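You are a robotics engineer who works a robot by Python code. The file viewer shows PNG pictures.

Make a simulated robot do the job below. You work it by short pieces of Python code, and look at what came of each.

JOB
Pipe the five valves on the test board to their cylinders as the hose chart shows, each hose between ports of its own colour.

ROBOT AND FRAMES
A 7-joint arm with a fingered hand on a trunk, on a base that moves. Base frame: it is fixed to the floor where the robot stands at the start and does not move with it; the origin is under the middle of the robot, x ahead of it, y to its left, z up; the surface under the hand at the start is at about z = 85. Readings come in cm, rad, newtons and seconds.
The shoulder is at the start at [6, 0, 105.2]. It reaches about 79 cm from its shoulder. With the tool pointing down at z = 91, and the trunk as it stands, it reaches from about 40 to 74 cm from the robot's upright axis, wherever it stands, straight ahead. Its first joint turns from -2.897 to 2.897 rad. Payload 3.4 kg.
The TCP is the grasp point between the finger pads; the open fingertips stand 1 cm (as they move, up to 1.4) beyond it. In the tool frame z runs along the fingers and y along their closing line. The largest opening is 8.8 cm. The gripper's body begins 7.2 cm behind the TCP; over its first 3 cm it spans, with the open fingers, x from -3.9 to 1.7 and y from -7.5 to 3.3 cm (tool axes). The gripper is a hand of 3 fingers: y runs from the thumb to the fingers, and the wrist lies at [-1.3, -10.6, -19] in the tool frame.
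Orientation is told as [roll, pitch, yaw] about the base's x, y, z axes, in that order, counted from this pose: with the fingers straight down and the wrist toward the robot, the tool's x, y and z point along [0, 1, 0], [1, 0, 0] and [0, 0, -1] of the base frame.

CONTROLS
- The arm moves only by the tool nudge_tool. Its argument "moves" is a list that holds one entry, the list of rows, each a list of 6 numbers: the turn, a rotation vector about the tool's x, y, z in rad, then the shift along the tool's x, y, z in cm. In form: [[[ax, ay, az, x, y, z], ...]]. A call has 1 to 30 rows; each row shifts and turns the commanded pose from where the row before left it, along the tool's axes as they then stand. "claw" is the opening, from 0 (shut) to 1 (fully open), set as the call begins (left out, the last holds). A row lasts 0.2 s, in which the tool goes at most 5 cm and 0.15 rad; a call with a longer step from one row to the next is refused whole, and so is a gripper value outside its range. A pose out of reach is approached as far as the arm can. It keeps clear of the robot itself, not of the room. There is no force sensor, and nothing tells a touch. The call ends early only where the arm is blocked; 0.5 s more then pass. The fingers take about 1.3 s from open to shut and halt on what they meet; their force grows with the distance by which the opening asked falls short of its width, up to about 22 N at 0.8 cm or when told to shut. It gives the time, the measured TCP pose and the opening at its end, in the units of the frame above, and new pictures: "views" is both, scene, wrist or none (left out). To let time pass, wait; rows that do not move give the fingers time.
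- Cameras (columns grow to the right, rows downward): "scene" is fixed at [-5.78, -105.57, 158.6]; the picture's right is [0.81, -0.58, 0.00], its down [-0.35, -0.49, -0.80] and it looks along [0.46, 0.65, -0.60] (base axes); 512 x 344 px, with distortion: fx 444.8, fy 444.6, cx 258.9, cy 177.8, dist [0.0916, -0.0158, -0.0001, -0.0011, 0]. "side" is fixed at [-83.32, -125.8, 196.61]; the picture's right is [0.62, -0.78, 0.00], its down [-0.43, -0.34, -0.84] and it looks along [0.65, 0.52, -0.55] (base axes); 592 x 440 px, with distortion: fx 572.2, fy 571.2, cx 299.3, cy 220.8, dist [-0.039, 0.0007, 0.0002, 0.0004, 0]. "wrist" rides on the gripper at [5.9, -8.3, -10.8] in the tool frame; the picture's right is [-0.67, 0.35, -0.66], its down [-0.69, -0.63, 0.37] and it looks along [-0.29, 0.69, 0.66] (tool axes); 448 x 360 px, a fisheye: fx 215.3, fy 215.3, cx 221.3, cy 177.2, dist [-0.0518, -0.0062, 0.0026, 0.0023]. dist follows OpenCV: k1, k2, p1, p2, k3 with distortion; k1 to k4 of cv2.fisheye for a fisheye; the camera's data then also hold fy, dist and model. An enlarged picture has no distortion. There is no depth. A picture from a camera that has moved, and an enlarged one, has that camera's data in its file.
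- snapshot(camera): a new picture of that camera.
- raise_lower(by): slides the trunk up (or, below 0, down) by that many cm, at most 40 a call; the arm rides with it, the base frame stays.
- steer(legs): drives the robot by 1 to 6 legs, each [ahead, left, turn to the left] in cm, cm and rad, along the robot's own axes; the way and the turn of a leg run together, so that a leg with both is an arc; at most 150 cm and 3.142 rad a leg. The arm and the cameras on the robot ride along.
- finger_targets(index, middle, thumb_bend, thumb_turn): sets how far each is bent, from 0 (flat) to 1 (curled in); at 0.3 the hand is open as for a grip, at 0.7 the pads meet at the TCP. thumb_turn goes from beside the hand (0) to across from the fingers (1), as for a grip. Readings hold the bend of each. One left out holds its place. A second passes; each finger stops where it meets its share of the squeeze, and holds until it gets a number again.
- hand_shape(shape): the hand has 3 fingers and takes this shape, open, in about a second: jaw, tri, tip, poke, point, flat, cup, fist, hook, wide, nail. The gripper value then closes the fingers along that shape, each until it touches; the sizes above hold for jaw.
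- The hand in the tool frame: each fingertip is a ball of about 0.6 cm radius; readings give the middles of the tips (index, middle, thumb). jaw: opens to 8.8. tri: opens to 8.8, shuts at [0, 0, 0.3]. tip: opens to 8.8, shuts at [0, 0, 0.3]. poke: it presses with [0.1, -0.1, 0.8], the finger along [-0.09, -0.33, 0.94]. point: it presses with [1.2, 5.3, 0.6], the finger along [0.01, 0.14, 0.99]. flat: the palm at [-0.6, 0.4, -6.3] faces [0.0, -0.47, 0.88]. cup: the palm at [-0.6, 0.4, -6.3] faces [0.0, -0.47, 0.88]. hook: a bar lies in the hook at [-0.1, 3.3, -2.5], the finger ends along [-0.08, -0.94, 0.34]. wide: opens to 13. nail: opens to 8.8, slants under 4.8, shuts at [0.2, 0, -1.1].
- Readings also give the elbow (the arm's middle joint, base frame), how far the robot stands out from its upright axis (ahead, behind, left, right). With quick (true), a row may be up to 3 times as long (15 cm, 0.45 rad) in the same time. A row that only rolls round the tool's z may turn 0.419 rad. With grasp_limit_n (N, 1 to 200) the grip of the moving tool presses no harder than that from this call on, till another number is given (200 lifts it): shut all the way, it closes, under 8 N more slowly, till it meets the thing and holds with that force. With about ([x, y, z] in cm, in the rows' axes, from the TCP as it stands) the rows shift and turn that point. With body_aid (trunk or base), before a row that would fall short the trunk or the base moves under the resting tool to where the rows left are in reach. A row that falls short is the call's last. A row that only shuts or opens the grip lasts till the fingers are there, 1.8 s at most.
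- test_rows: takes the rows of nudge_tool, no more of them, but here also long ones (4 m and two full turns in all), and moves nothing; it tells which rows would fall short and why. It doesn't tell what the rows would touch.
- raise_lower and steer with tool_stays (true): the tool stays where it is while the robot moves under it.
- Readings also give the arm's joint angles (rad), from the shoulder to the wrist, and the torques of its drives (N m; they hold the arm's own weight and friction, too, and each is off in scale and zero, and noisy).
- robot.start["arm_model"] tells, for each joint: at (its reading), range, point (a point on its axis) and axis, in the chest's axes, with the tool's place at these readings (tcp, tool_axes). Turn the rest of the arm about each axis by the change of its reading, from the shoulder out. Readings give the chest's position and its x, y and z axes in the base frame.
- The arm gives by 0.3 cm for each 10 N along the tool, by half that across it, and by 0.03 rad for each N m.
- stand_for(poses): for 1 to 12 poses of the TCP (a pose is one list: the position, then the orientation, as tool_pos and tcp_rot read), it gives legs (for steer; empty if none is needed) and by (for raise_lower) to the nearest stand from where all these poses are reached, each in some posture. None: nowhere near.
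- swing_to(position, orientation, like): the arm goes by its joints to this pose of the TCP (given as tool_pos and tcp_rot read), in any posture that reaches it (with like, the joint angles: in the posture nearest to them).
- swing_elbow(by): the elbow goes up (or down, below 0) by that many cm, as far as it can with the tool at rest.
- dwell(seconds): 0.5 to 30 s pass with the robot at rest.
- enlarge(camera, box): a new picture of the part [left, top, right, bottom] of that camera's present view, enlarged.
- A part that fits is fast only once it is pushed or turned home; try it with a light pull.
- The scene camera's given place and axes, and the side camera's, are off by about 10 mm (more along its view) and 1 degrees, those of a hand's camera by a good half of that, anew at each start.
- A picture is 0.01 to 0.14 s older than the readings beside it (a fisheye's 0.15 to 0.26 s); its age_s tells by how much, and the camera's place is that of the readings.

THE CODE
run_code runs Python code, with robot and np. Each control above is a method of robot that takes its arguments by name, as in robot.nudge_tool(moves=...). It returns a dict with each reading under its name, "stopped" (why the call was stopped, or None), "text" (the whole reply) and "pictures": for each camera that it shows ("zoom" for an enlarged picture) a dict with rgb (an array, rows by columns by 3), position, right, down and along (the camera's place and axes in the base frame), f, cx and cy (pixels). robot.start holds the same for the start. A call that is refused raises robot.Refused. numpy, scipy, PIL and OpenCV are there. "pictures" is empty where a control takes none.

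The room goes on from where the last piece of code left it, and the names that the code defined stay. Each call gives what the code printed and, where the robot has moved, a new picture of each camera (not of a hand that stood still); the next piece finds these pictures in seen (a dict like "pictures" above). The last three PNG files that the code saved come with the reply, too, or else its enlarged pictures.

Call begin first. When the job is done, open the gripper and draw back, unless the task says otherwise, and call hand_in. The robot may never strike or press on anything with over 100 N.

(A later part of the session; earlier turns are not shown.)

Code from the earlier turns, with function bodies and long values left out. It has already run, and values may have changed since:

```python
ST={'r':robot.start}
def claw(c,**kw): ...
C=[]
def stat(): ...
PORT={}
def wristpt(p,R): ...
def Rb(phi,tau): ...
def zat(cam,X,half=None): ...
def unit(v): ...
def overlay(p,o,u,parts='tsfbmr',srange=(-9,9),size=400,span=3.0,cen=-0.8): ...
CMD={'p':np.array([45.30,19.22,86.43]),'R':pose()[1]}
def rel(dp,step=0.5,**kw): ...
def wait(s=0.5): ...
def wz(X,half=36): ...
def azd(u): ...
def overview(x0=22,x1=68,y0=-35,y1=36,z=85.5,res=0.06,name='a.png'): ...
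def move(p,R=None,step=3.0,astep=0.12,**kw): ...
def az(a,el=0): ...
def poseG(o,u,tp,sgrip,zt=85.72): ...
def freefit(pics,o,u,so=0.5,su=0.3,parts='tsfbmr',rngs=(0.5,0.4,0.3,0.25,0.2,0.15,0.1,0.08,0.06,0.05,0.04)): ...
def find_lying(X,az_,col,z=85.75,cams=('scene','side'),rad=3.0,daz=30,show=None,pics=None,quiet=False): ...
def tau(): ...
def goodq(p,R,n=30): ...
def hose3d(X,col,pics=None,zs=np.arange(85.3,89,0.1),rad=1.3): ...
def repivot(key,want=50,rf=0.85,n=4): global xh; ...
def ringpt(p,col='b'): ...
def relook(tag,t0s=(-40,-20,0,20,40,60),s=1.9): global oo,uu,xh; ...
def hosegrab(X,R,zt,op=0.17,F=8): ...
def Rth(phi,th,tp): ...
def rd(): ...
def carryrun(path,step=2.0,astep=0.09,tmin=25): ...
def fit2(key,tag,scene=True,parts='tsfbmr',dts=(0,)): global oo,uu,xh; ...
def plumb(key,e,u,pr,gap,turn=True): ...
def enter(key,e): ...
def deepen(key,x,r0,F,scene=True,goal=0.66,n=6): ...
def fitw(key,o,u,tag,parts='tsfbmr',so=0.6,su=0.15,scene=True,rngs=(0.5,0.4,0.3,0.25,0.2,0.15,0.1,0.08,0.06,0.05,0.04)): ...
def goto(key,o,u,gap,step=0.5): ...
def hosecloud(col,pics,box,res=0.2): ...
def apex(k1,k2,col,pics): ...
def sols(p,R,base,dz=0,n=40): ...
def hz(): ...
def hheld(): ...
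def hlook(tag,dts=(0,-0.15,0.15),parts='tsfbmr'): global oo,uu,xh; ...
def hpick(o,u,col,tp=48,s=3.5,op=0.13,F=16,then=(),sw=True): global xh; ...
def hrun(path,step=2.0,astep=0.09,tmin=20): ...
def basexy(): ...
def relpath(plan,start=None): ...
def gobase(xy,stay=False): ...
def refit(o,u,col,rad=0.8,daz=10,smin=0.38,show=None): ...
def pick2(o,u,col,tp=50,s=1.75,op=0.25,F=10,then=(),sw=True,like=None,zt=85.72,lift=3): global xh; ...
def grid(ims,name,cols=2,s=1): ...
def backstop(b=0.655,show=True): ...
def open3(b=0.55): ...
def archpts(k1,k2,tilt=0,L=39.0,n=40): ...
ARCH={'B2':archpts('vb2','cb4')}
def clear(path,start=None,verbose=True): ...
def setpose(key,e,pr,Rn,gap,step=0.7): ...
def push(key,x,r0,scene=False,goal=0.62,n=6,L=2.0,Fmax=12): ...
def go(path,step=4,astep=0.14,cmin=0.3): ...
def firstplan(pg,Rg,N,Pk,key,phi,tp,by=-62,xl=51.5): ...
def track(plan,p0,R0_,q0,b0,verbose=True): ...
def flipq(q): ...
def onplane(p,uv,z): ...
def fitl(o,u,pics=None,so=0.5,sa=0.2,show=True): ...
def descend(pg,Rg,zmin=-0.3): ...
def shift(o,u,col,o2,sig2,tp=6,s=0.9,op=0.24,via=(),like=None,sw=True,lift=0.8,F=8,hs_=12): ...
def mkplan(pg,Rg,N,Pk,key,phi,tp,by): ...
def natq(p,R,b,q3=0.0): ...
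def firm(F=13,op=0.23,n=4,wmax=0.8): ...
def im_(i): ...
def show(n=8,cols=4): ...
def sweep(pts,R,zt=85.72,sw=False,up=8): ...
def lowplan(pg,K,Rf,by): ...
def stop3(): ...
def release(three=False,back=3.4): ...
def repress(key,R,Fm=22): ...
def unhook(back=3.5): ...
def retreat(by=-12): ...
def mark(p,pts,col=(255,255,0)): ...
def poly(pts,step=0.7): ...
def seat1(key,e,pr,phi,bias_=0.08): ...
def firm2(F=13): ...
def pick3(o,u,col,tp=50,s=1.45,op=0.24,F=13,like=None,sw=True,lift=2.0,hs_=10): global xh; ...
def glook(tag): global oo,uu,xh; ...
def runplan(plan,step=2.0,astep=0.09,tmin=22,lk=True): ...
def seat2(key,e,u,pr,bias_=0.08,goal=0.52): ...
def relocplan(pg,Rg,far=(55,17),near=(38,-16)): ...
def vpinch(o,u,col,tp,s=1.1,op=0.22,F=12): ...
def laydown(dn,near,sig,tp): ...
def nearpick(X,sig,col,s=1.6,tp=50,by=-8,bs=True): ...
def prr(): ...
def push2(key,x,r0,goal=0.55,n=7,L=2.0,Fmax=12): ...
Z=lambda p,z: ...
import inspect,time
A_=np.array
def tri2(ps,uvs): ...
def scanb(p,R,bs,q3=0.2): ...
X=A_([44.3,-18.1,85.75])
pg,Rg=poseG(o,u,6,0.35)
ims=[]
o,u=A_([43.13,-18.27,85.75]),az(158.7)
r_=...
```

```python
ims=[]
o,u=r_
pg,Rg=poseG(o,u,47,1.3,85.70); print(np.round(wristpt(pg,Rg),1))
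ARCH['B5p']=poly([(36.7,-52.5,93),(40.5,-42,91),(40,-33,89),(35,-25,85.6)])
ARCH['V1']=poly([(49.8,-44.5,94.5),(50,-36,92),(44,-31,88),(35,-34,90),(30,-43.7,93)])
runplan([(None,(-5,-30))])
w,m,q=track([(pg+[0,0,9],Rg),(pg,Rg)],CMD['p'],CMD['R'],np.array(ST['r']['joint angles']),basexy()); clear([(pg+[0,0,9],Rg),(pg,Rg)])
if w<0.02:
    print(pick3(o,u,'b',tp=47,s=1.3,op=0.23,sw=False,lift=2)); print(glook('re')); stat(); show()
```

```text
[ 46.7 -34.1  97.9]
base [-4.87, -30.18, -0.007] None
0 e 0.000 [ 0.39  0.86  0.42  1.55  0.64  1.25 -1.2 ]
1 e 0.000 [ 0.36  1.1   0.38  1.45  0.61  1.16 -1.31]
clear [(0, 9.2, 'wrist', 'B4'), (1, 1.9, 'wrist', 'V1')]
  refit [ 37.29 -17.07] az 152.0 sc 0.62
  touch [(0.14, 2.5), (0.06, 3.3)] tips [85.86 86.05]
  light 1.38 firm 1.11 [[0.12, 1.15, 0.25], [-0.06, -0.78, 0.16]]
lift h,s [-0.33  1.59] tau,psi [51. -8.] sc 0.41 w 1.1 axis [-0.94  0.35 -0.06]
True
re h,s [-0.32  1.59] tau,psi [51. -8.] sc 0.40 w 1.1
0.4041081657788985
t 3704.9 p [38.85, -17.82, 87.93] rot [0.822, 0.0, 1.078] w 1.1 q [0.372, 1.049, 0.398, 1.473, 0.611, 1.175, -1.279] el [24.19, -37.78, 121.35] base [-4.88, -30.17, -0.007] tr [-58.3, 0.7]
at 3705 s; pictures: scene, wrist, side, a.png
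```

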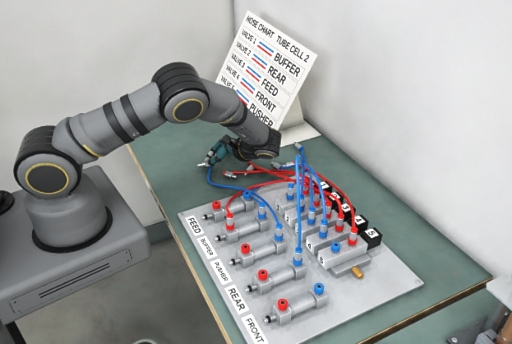

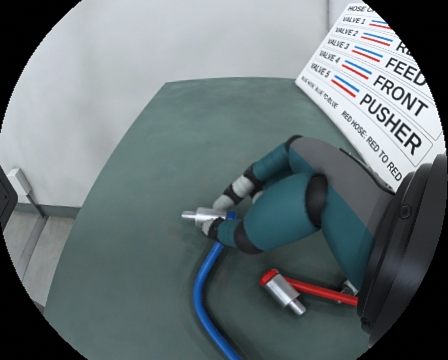

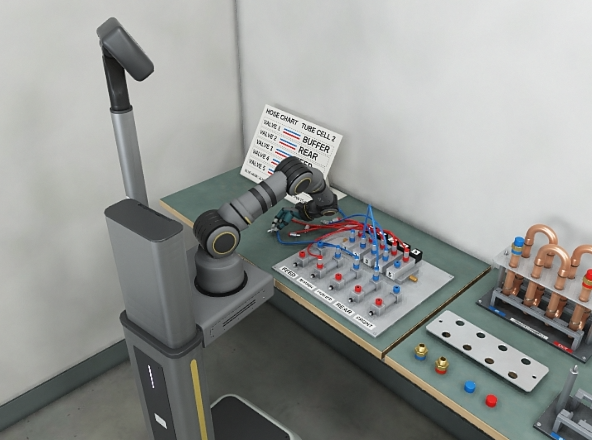

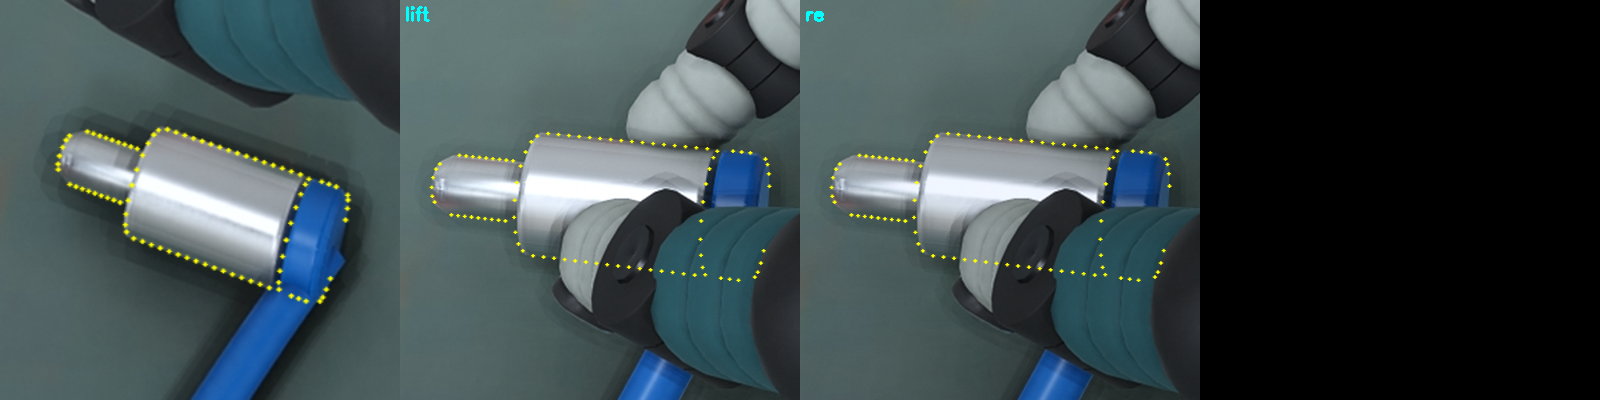

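```python
ims=[]
del ARCH['B5p']
pl=[(A_([37.5,-21,96.]),Rb(-25,115)),(A_([36,-27,108.]),Rb(-15,80)),(None,(-14,-46)),(A_([35,-39,119.]),Rb(0,58)),(A_([37,-51,121.]),Rb(18,52)),(None,(-10,-72)),(A_([42,-60,117.]),Rb(38,50)),(A_([44.3,-63.3,108.]),Rb(50,50)),(A_([43.8,-63,98.]),Rb(54,50))]
w,m,q=track(pl+[(PORT['vb5']+[0,0,2],Rb(54,48))],CMD['p'],CMD['R'],np.array(ST['r']['joint angles']),basexy()); clear(pl+[(PORT['vb5']+[0,0,2],Rb(54,48))])
if w<0.03:
    for k,s_ in enumerate(pl[:7]):
        if not runplan([s_],step=2.0,astep=0.1,lk=False): print('stop',k); break
        if k in (1,3,4,6):
            wait(); sc=glook('w%d'%k); ims.append(zat('side',np.array([38,-48,106.]),70))
            if tau()<30 or sc<0.28: print('pivot'); break
    stat(); show()
```

```text
0 e 0.000 [ 0.49  0.56  0.46  1.84  0.61  1.02 -1.45]
1 e 0.000 [ 0.71 -0.1   0.48  2.1   0.8   1.09 -1.97]
2 e 0.000 [ 0.32  0.32  0.67  1.69  0.4   0.76 -1.33]
3 e 0.000 [ 0.72 -0.03  0.61  1.75  0.83  1.11 -2.14]
4 e 0.000 [ 0.84  0.33  0.52  1.32  0.73  1.52 -2.5 ]
5 e 0.000 [ 0.56  0.01  0.79  1.68  0.84  1.04 -2.18]
6 e 0.000 [ 0.59  0.44  0.71  1.37  0.64  1.36 -2.54]
7 e 0.000 [ 0.52  0.76  0.66  1.2   0.47  1.47 -2.76]
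8 e 0.000 [ 0.5   0.92  0.62  1.27  0.4   1.35 -2.94]
9 e 0.001 [ 0.56  1.03  0.7   1.31  0.32  1.25 -2.98]
clear [(0, 4.4, 'wrist', 'V1'), (1, 11.6, 'thb', 'V1'), (3, 17.0, 'tips', 'B2'), (4, 11.0, 'tips', 'B2'), (6, 7.1, 'tips', 'B2'), (7, 4.0, 'idx', 'B2'), (8, 2.8, 'idx', 'B2'), (9, 2.2, 'tips', 'R3')]
w1 h,s [-0.37  1.6 ] tau,psi [50. -7.] sc 0.46 w 1.1
base [-13.87, -46.06, -0.003] None
w3 h,s [-0.51  1.63] tau,psi [49. -7.] sc 0.48 w 1.08
w4 h,s [-0.34  2.23] tau,psi [39.  2.] sc 0.21 w 0.0
pivot
t 3718.4 p [37.06, -50.94, 120.92] rot [-0.662, 0.001, 1.882] w 0.0 q [0.768, 0.314, 0.424, 1.33, 0.761, 1.532, -2.515] el [0.99, -52.65, 134.82] base [-13.87, -46.04, -0.003] tr [-58.3, 0.7]
at 3718 s; pictures: scene, wrist, side, a.png
```

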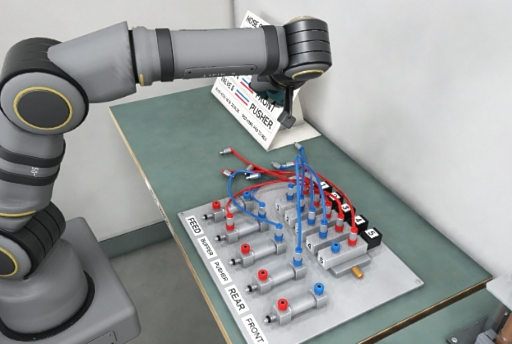

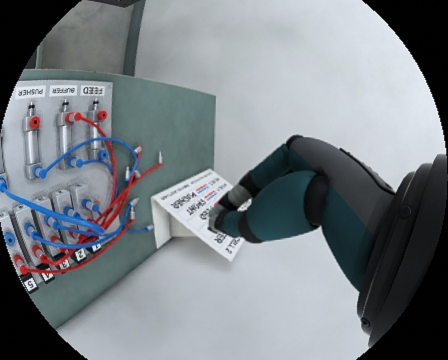

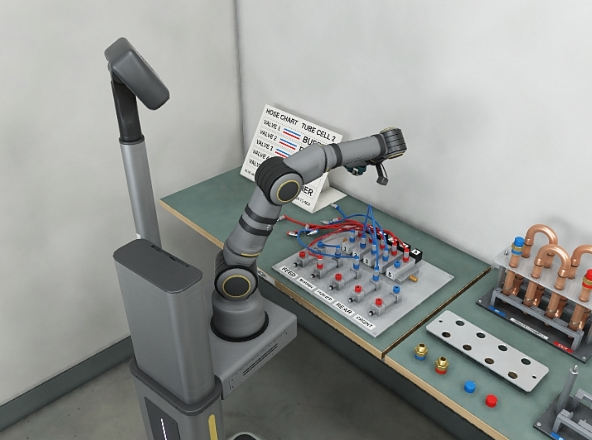

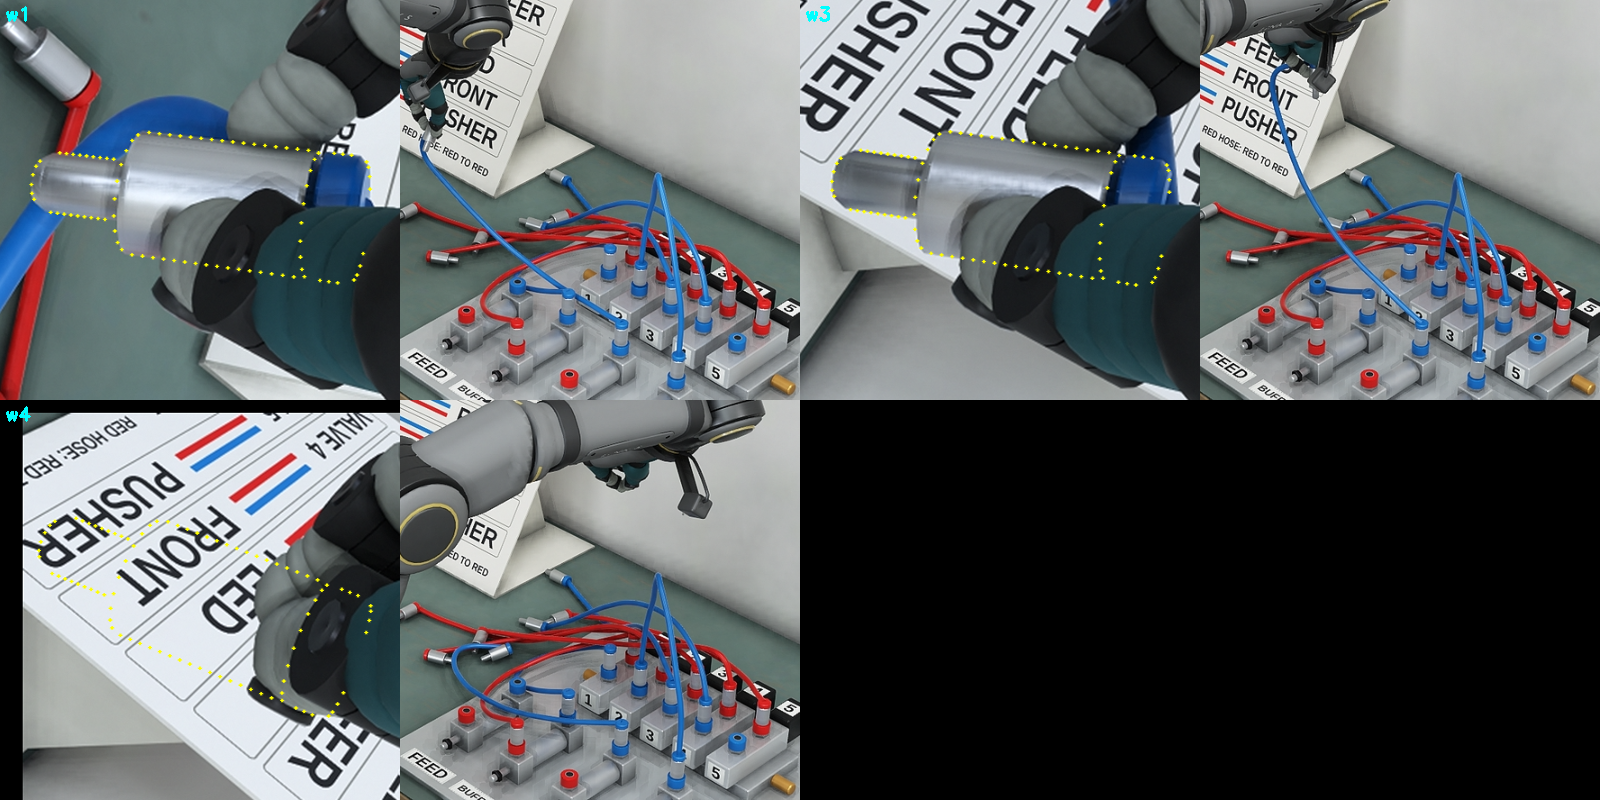

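```python
ims=[]
claw(0.23)
runplan([(A_([32,-30,118.]),Rb(5,62)),(None,(-12,-24)),(A_([32,-14,110.]),Rb(-5,85))],step=4,astep=0.14,lk=False); stat()
overview(25,70,-55,-10,res=0.045)
```

```text
base [-11.87, -24.47, -0.01] None
t 3728.6 p [32.26, -14.15, 109.92] rot [-0.087, 0.003, 1.484] w 2.34 q [0.431, 0.127, 0.463, 1.812, 0.639, 1.148, -1.747] el [0.26, -25.49, 136.89] base [-11.87, -24.48, -0.01] tr [-58.3, 0.7]
at 3729 s; pictures: scene, wrist, side, a.png
```

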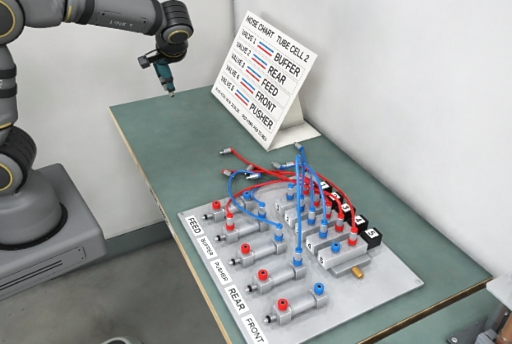

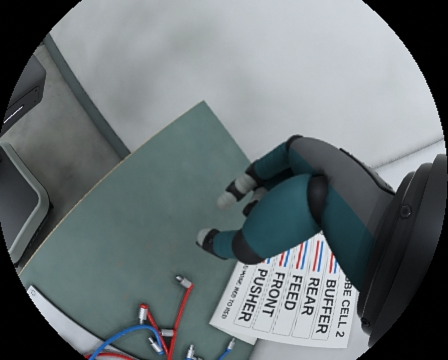

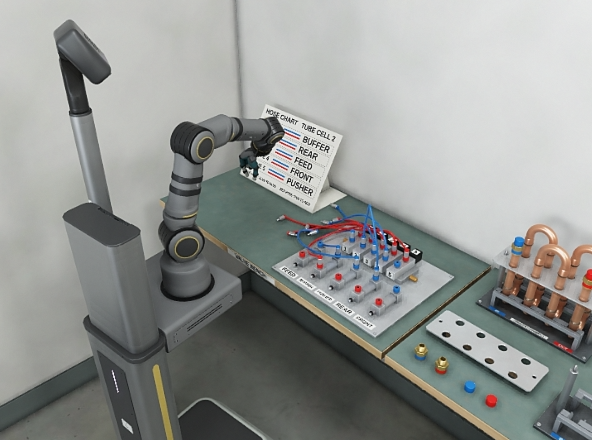

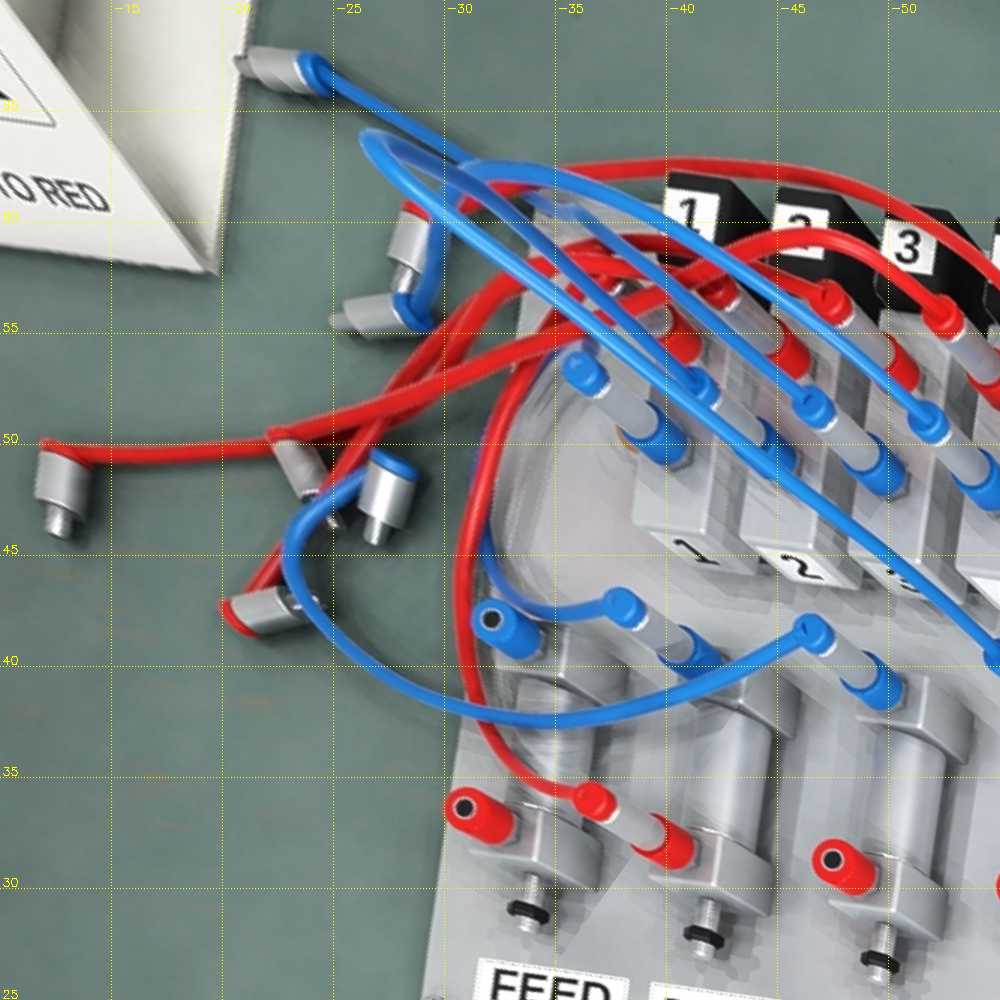

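```python
ims=[]
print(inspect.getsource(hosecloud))
move([38,-24,104.],Rb(-5,85)); wait()
X=A_([43,-27,87.]); ps=[zat('scene',X,34),zat('side',X,36),zat('wrist',X,70)]; ims+=ps
C=hosecloud('b',ps,(33,50,-36,-20,85.2,93)); print(len(C)); 
grid([p['rgb'] for p in ps],'a.png',3)
```

```text
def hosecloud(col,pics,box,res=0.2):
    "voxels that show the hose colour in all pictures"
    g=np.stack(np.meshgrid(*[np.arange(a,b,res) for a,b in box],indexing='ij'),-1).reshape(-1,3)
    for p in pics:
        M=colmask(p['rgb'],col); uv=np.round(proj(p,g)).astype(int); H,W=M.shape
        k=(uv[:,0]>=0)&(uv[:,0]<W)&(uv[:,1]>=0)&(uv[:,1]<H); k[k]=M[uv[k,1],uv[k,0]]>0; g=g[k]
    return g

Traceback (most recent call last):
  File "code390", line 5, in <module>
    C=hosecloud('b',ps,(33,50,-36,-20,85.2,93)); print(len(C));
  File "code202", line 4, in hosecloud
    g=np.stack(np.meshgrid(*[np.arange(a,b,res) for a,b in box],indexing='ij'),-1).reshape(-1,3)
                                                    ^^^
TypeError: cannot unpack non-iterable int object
at 3731 s; pictures: scene, wrist, side, 6516_zoom.png, 6517_zoom.png, 6519_zoom.png
```

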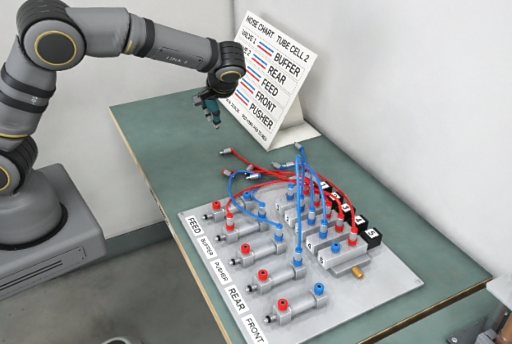

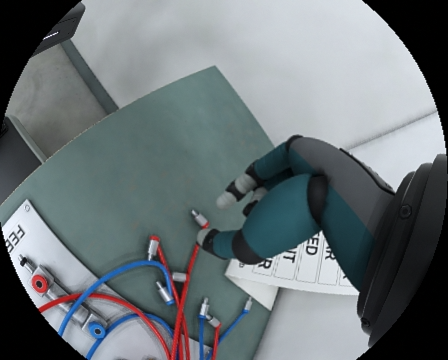

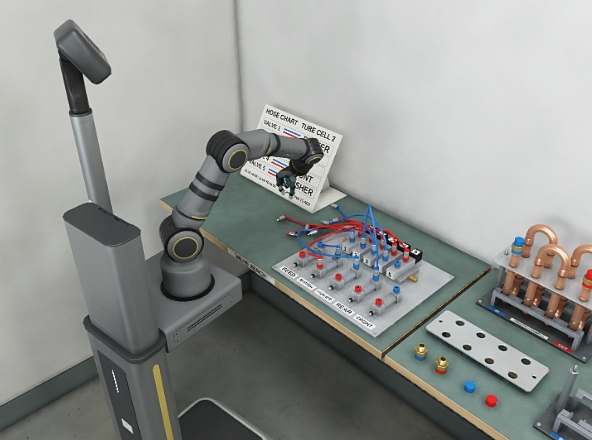

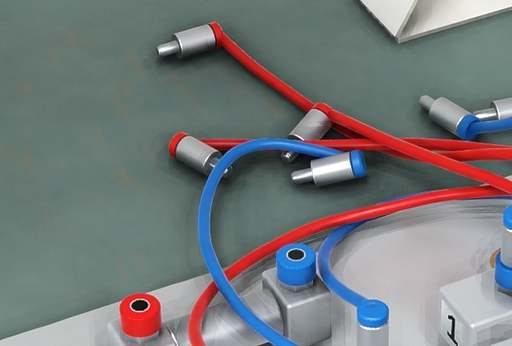

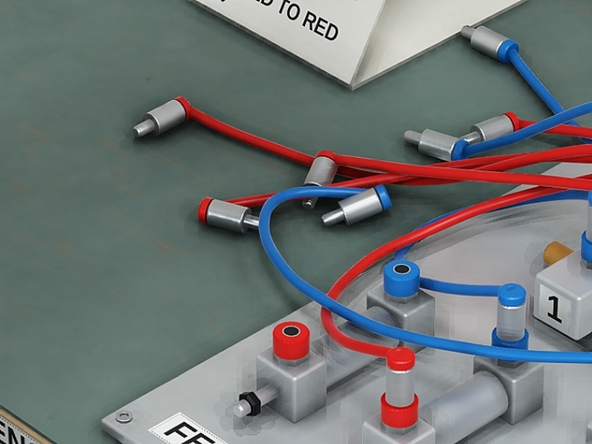

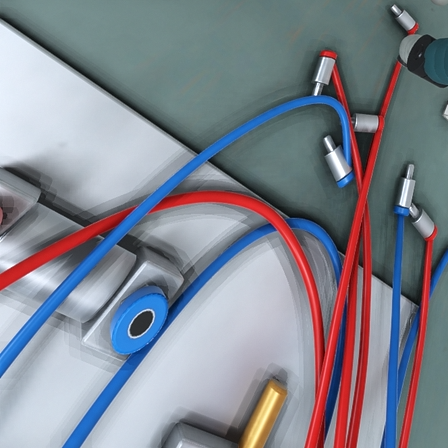

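```python
def trace(C,start,d0,step=1.0,n=40,rad=0.9):
    p=np.array(start,float); d=unit(np.array(d0,float)); k=np.linalg.norm(C-p,axis=1).argmin(); p=C[np.linalg.norm(C-C[k],axis=1)<0.6].mean(0); out=[p]
    for i in range(n):
        q_=p+step*d; m=np.linalg.norm(C-q_,axis=1)<rad; m&=((C-p)@d>0.5*step)
        if m.sum()<3: break
        q_=C[m].mean(0); d=unit(0.35*d+0.65*unit(q_-p)); p=q_; out.append(p)
    return np.array(out)
C=hosecloud('b',ps,[(33,50),(-36,-20),(85.2,93)]); print(len(C))
tr_=trace(C,(36,-34,89.5),(0.3,1,-0.2)); print(tr_.round(1))
grid([mark(p,tr_) for p in ps],'a.png',3)
```

```text
2140
[[ 35.9 -34.1  89.2]
 [ 36.4 -33.1  88.7]
 [ 36.9 -32.2  88.2]
 [ 37.4 -31.2  87.9]
 [ 38.  -30.3  87.5]
 [ 38.5 -29.3  87.4]
 [ 39.2 -28.3  87.2]
 [ 39.8 -27.4  87.1]
 [ 40.6 -26.6  86.9]
 [ 41.4 -25.8  86.8]
 [ 42.3 -25.1  86.6]
 [ 43.2 -24.5  86.4]
 [ 44.2 -24.2  86.3]
 [ 45.2 -24.2  86.2]
 [ 46.1 -24.7  86.2]
 [ 46.8 -25.5  86.1]
 [ 47.4 -26.4  86.2]
 [ 47.8 -27.2  86.4]
 [ 48.5 -28.5  86.6]]
at 3731 s; pictures: a.png
```

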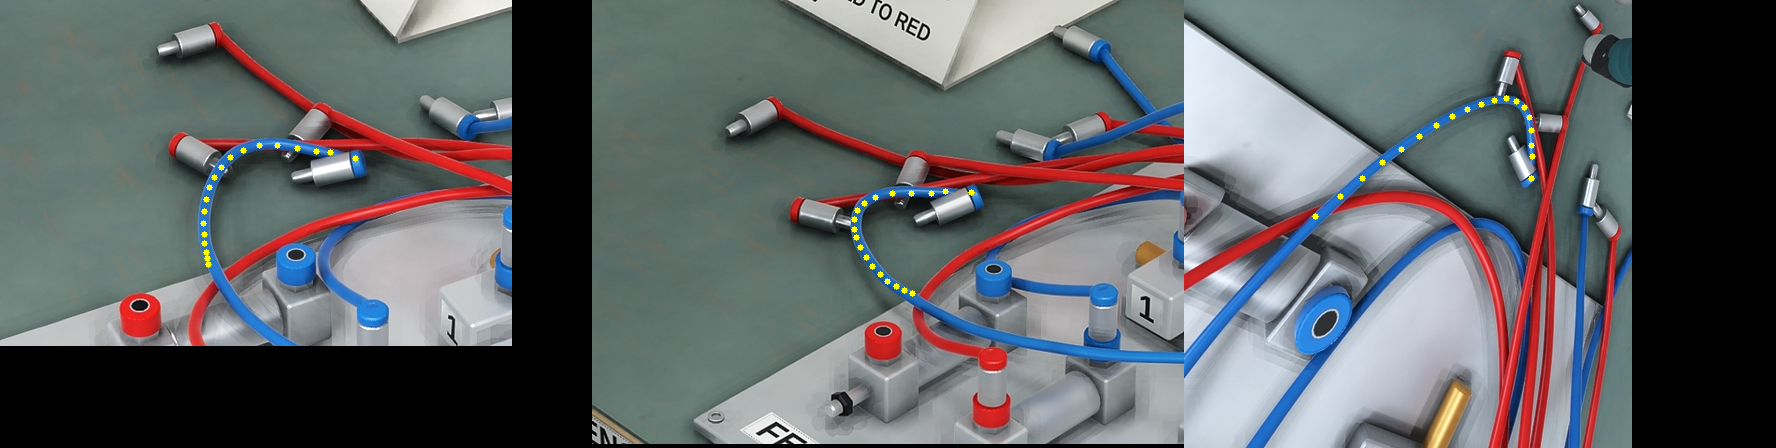

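```python
ims=[]
X=A_([47.2,-27.5,85.75]); o,u=find_lying(X,170,'b',rad=1.2,daz=14,pics=ps,show=ims)
try:
    o,u,sc=fitl(o,u); print(o,u,sc)
except Exception as ex: print(ex)
pg,Rg=poseG(o,u,6,-0.6); print(clear([(pg+[0,0,8],Rg),(pg,Rg)])); show()
```

```text
plug [ 46.58 -27.39  85.75] az 165.3 scores 2.7 0.28
  fitl [ 46.54 -27.41] az 160.7 sc 0.13
[ 46.54 -27.41  85.75] [-0.94  0.33  0.  ] 0.13495680608968513
clear [(0, 5.2, 'tips', 'V1'), (1, 0.0, 'thb', 'V1')]
0.0
at 3731 s; pictures: a.png
```

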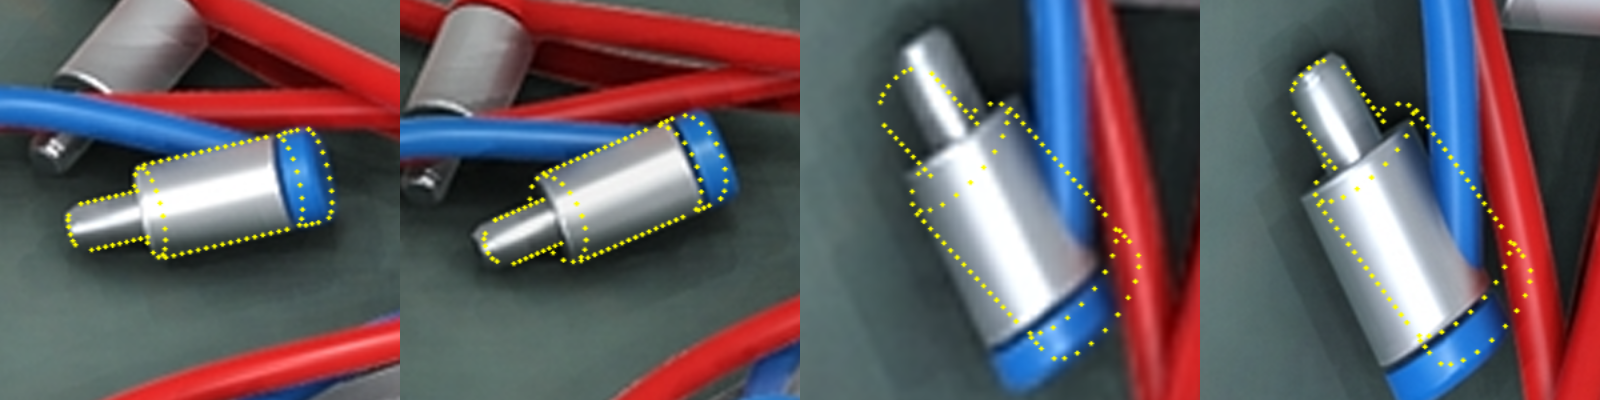

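```python
ims=[]
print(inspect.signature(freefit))
def fit3(o,u,cams=('scene','side','wrist'),n=3):
    X=o-0.8*u; ps=[wz(X) if c=='wrist' else zat(c,X) for c in cams]; best=None
    for dz,tl in [(0,0),(0.2,-0.2),(0.5,-0.3),(0.5,0.2)][:n+1]:
        r=freefit(ps,o+[0,0,dz],unit(u+[0,0,tl]),so=1.0,su=0.4)
        if best is None or r[2]>best[2]: best=r
    for p in ps: ims.append(overlay(p,best[0],best[1],size=400))
    print('  fit3',best[0],best[1],'az %.0f sc %.2f'%(azd(best[1]),best[2])); return best
pg,Rg=poseG(o,u,6,-0.6)
go([(pg+[0,0,8],Rg)]); wait()
o3,u3,sc=fit3(A_([46.3,-27.7,85.85]),unit(az(160)+[0,0,-0.15])); show()
```

```text
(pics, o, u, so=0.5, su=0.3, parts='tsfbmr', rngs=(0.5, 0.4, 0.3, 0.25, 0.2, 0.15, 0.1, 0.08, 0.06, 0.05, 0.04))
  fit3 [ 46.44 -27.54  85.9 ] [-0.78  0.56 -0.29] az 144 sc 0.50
at 3733 s; pictures: scene, wrist, side, a.png
```

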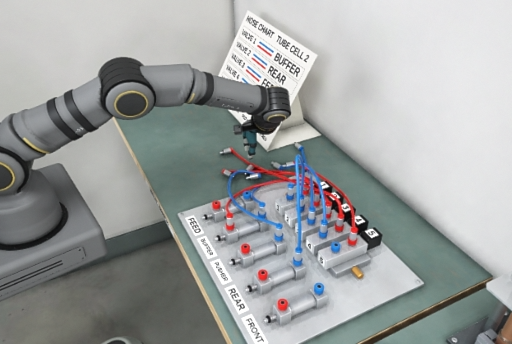

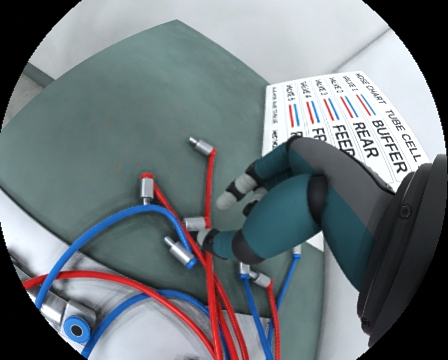

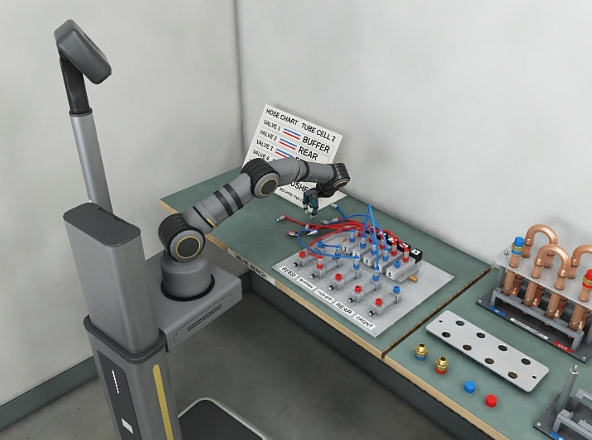

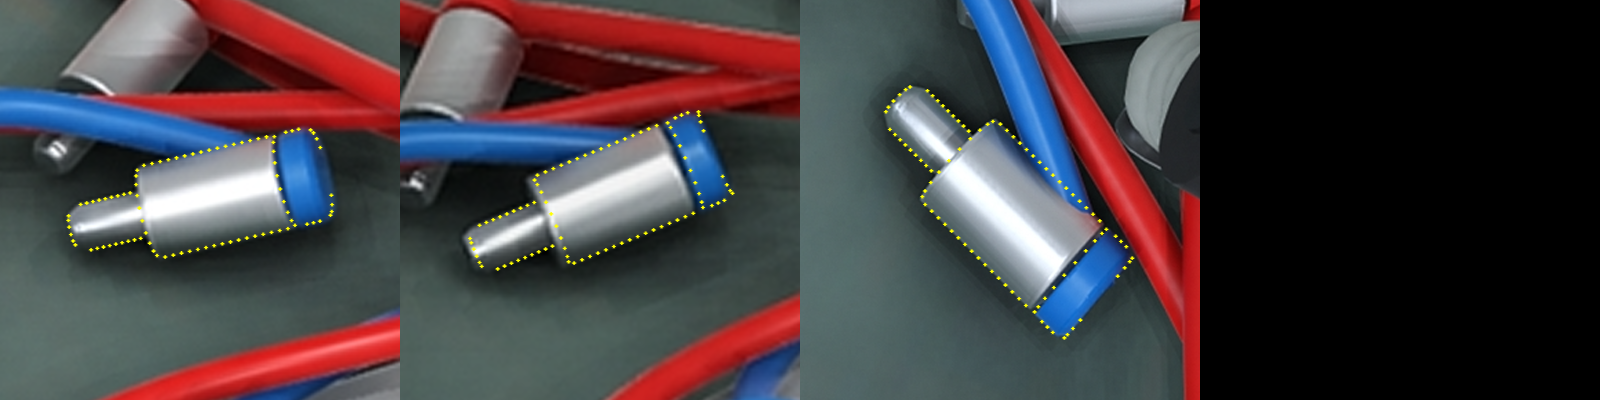

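```python
ims=[]
R_=Rb(35,90); X=A_([40.7,-26.5,86.9])
runplan([(None,(-8,-34))])
pth=[(X+[0,0,7],R_),(X+[0,0,0.3],R_)]
print(track(pth+[(X+[-7,1.5,2.5],Rb(55,90))],CMD['p'],CMD['R'],np.array(ST['r']['joint angles']),basexy())[:2], clear(pth))
if hosegrab(X,R_,86.8,op=0.2,F=8):
    rel([0,0,2.5],step=0.8); ims.append(zat('scene',A_([42,-26,87.]),40))
    move(CMD['p']+[-4,0.5,0],Rb(42,90),step=1); ims.append(zat('scene',A_([42,-26,87.]),40))
    move(CMD['p']+[-3.5,0.5,-0.5],Rb(50,90),step=1); wait(); ims.append(zat('scene',A_([42,-26,87.]),40)); ims.append(zat('side',A_([42,-26,87.]),40))
stat(); show()
```

```text
base [-8.1, -33.55, -0.007] None
0 e 0.000 [ 0.28  0.87  0.43  1.3   0.22  1.39 -2.2 ]
1 e 0.000 [ 0.26  1.01  0.4   1.28  0.19  1.28 -2.26]
2 e 0.000 [ 0.26  0.82  0.46  1.58  0.1   1.29 -2.43]
clear [(0, 5.3, 'tips', 'V1'), (1, 1.6, 'thb', 'V1')]
(np.float64(7.683011554910094e-06), np.float64(0.5681898924775783)) 1.6
hose pinch w 0.03 [[0.46, 0.73, 0.54], [-0.8, -0.36, -4.64], [0.25, -0.55, 0.46]]
t 3752.0 p [33.3, -25.44, 89.01] rot [-0.001, 0.004, 2.441] w 0.03 q [0.312, 0.801, 0.483, 1.637, 0.119, 1.232, -2.396] el [18.2, -38.63, 127.22] base [-8.11, -33.54, -0.007] tr [-58.3, 0.7]
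at 3752 s; pictures: scene, wrist, side, a.png
```

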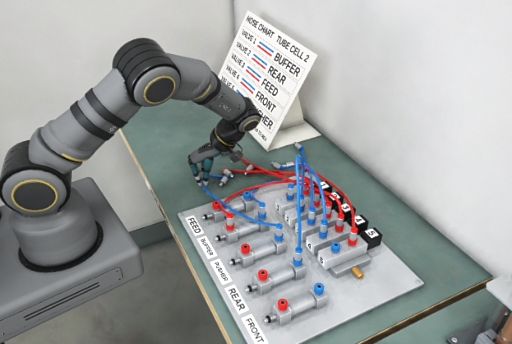

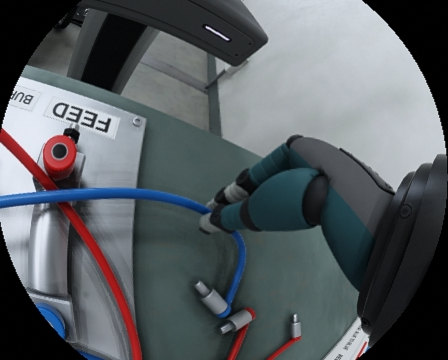

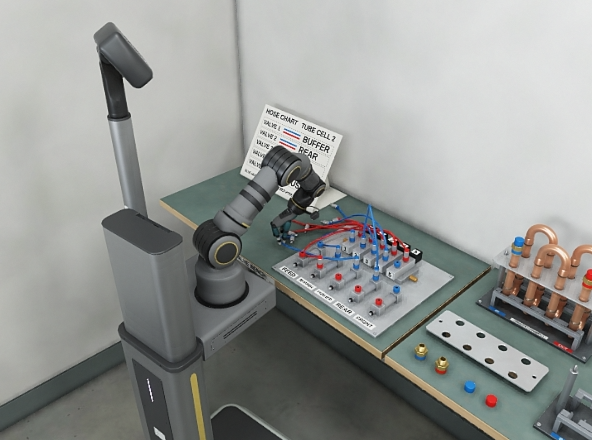

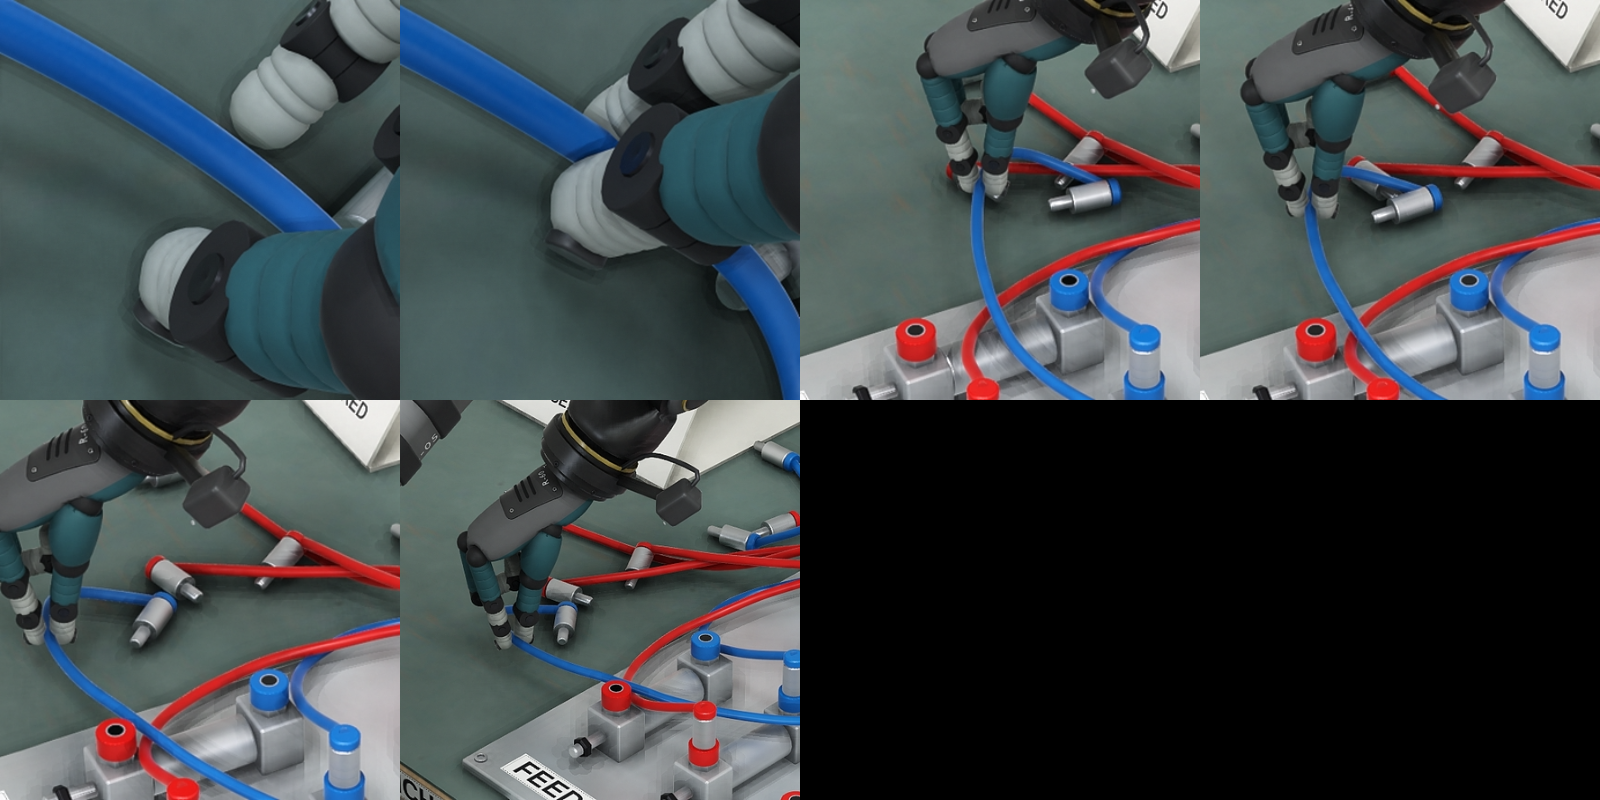

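```python
ims=[]
move(CMD['p']+[-2.5,0.3,-0.3],Rb(50,90),step=0.8); move(CMD['p']+[0.3,-0.5,-1.4],Rb(45,90),step=0.8); claw(0.23); wait(); rel([0,0,10],step=2); wait()
ims.append(zat('scene',A_([38,-26,87.]),36)); ims.append(zat('side',A_([38,-26,87.]),40)); ims.append(zat('wrist',A_([38,-26,86.]),70))
stat(); show()
```

```text
t 3757.7 p [31.1, -25.6, 97.34] rot [0.0, 0.005, 2.358] w 2.01 q [0.389, 0.522, 0.529, 1.768, 0.246, 1.335, -2.342] el [12.95, -38.06, 132.09] base [-8.11, -33.54, -0.007] tr [-58.3, 0.7]
at 3758 s; pictures: scene, wrist, side, a.png
```

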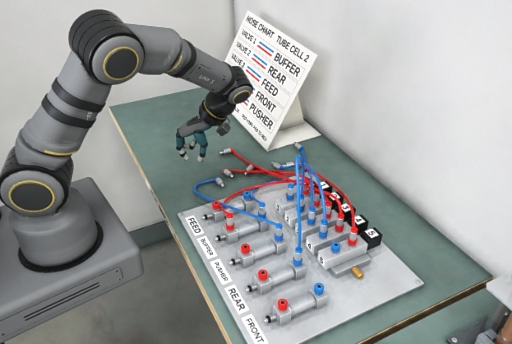

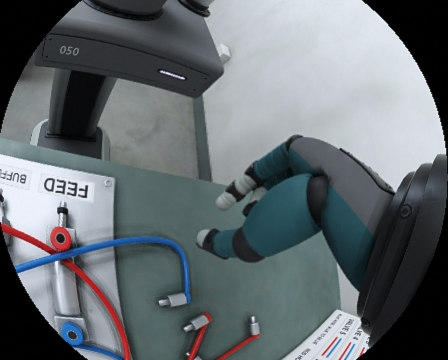

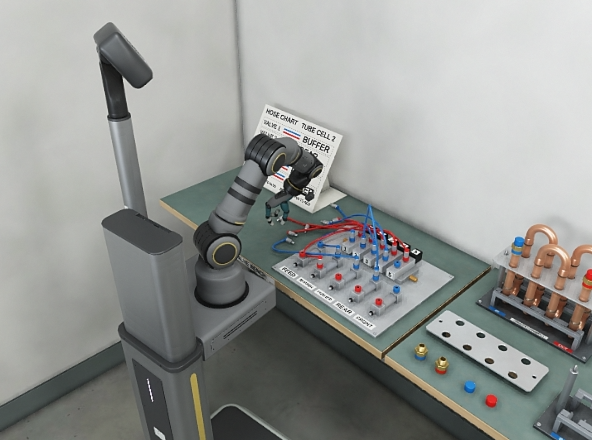

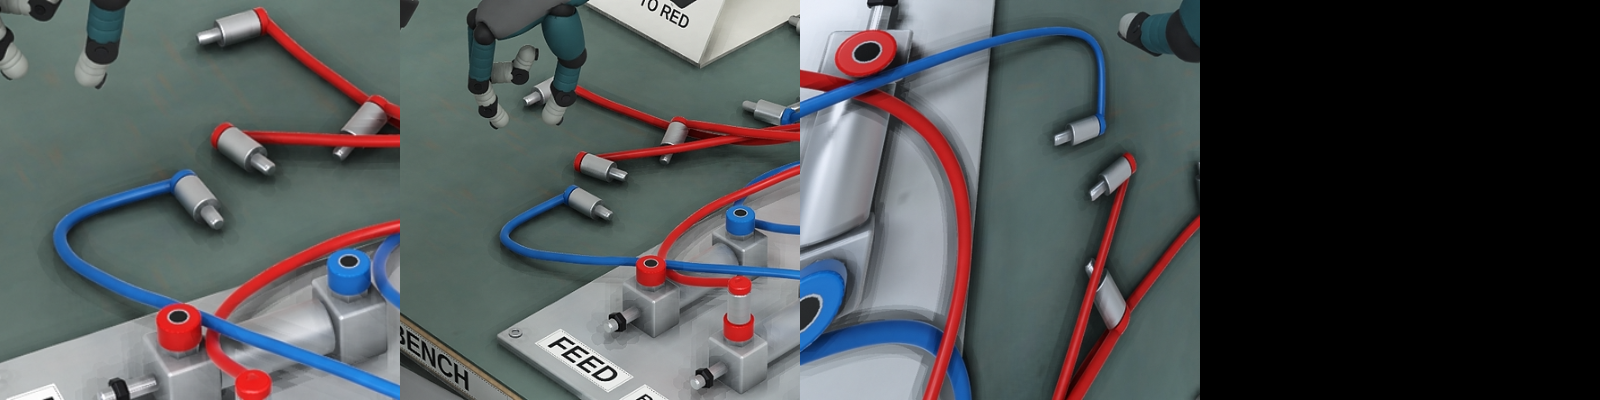

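```python
ims=[]
X=A_([39,-25.7,85.75]); o,u=find_lying(X,-90,'b',rad=1.5,daz=20,pics=[zat('scene',X),zat('side',X),zat('wrist',X,36)],show=ims)
pg,Rg=poseG(o,u,50,1.45,85.70); print(np.round(wristpt(pg,Rg),1))
for b in [(-3.8,-14),(-3.8,-24),(-5,-34)]: print(b,[np.round(x,2).tolist() for x in natq(pg,Rg,b,0.3)])
plan=[(None,(-4,-24)),(A_([37,-24,100.]),Rb(70,110)),(pg+[0,0,9],Rg)]
w,m,q=track(plan+[(pg,Rg)],CMD['p'],CMD['R'],np.array(ST['r']['joint angles']),basexy()); clear(plan+[(pg,Rg)]); show()
```

```text
plug [ 38.19 -26.22  85.75] az -96.3 scores 1.0 0.12
[ 50.5 -10.4  97.1]
(-3.8, -14) [[0.11, 1.19, 0.3, 1.26, -0.74, 1.74, -2.3], [0.11, 1.19, 0.3, 1.26, 2.4, -1.74, 0.84]]
(-3.8, -24) [[-0.11, 1.25, 0.3, 1.13, -0.58, 1.83, -2.19], [-0.11, 1.25, 0.3, 1.13, 2.56, -1.83, 0.95]]
(-5, -34) []
0 e 0.000 [ 0.6   0.4   0.45  1.92  0.2   1.39 -2.59]
1 e 0.000 [ 0.23  0.71  0.46  1.42 -0.2   1.8  -2.42]
2 e 0.000 [-0.08  1.02  0.32  1.24 -0.55  1.95 -2.23]
3 e 0.000 [-0.11  1.26  0.29  1.11 -0.58  1.84 -2.2 ]
clear [(1, 9.9, 'tips', 'V1'), (2, 8.1, 'tips', 'V1'), (3, 6.1, 'tips', 'V1')]
at 3758 s; pictures: a.png
```

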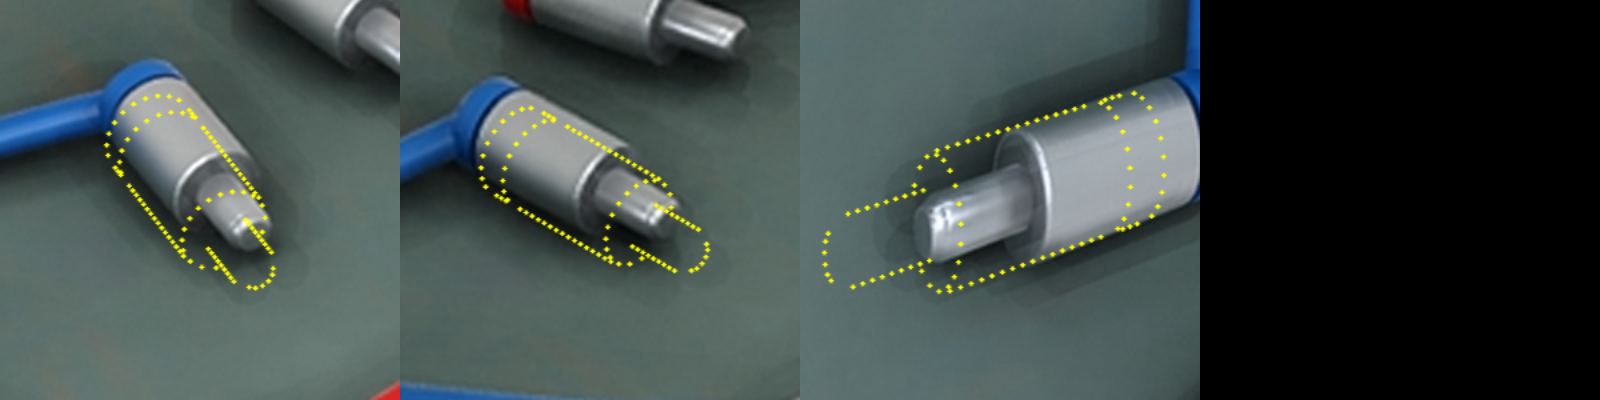

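```python
ims=[]
X=A_([38.3,-24,85.75]); o,u=find_lying(X,-96,'b',rad=1.2,daz=14,pics=[zat('scene',X),zat('side',X),zat('wrist',X,36)],show=ims)
if find_lying.s>0.35:
    pg,Rg=poseG(o,u,50,1.45,85.70)
    plan=[(None,(-4,-19)),(A_([37,-23,99.]),Rb(65,112)),(pg+[0,0,9],Rg)]
    w,m,q=track(plan+[(pg,Rg)],CMD['p'],CMD['R'],np.array(ST['r']['joint angles']),basexy())
    if w<0.02 and runplan(plan,step=3,astep=0.14,lk=False):
        print(pick3(o,u,'b',tp=50,s=1.35,sw=False,lift=2)); print(glook('re'))
stat(); show()
```

```text
plug [ 38.58 -25.41  85.75] az -94.7 scores 3.2 0.36
0 e 0.000 [ 0.67  0.44  0.4   1.86  0.14  1.45 -2.68]
1 e 0.000 [ 0.29  0.74  0.4   1.4  -0.21  1.8  -2.43]
2 e 0.000 [-0.02  0.98  0.29  1.31 -0.61  1.89 -2.31]
3 e 0.000 [-0.05  1.22  0.26  1.19 -0.64  1.78 -2.27]
base [-3.65, -19.05, -0.005] None
  refit [ 38.3  -25.53] az -94.8 sc 0.37
  fitl [ 38.61 -25.49] az -93.9 sc 0.28
no clear view
False
Traceback (most recent call last):
  File "code397", line 8, in <module>
    print(pick3(o,u,'b',tp=50,s=1.35,sw=False,lift=2)); print(glook('re'))
                                                              ~~~~~^^^^^^
  File "code333", line 4, in glook
    q=hz(); res=[inhand(q,xh,parts='tsfbmr',dts=(0,-0.2),psis=0.12)]
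                 ~~~~~~^^^^^^^^^^^^^^^^^^^^^^^^^^^^^^^^^^^^^^^^^^^^
  File "code96", line 36, in inhand
    s0=np.array(x0,float); s0[3]+=dt; u0=mkh(x0)[1]; s0[:3]=x0[:3]+(mkh(s0)[1]-u0)*((x0[:3]-cm)@u0)
                           ~~^^^
IndexError: too many indices for array: array is 0-dimensional, but 1 were indexed
at 3765 s; pictures: scene, wrist, side, 6579_zoom.png, 6580_zoom.png, 6581_zoom.png
```

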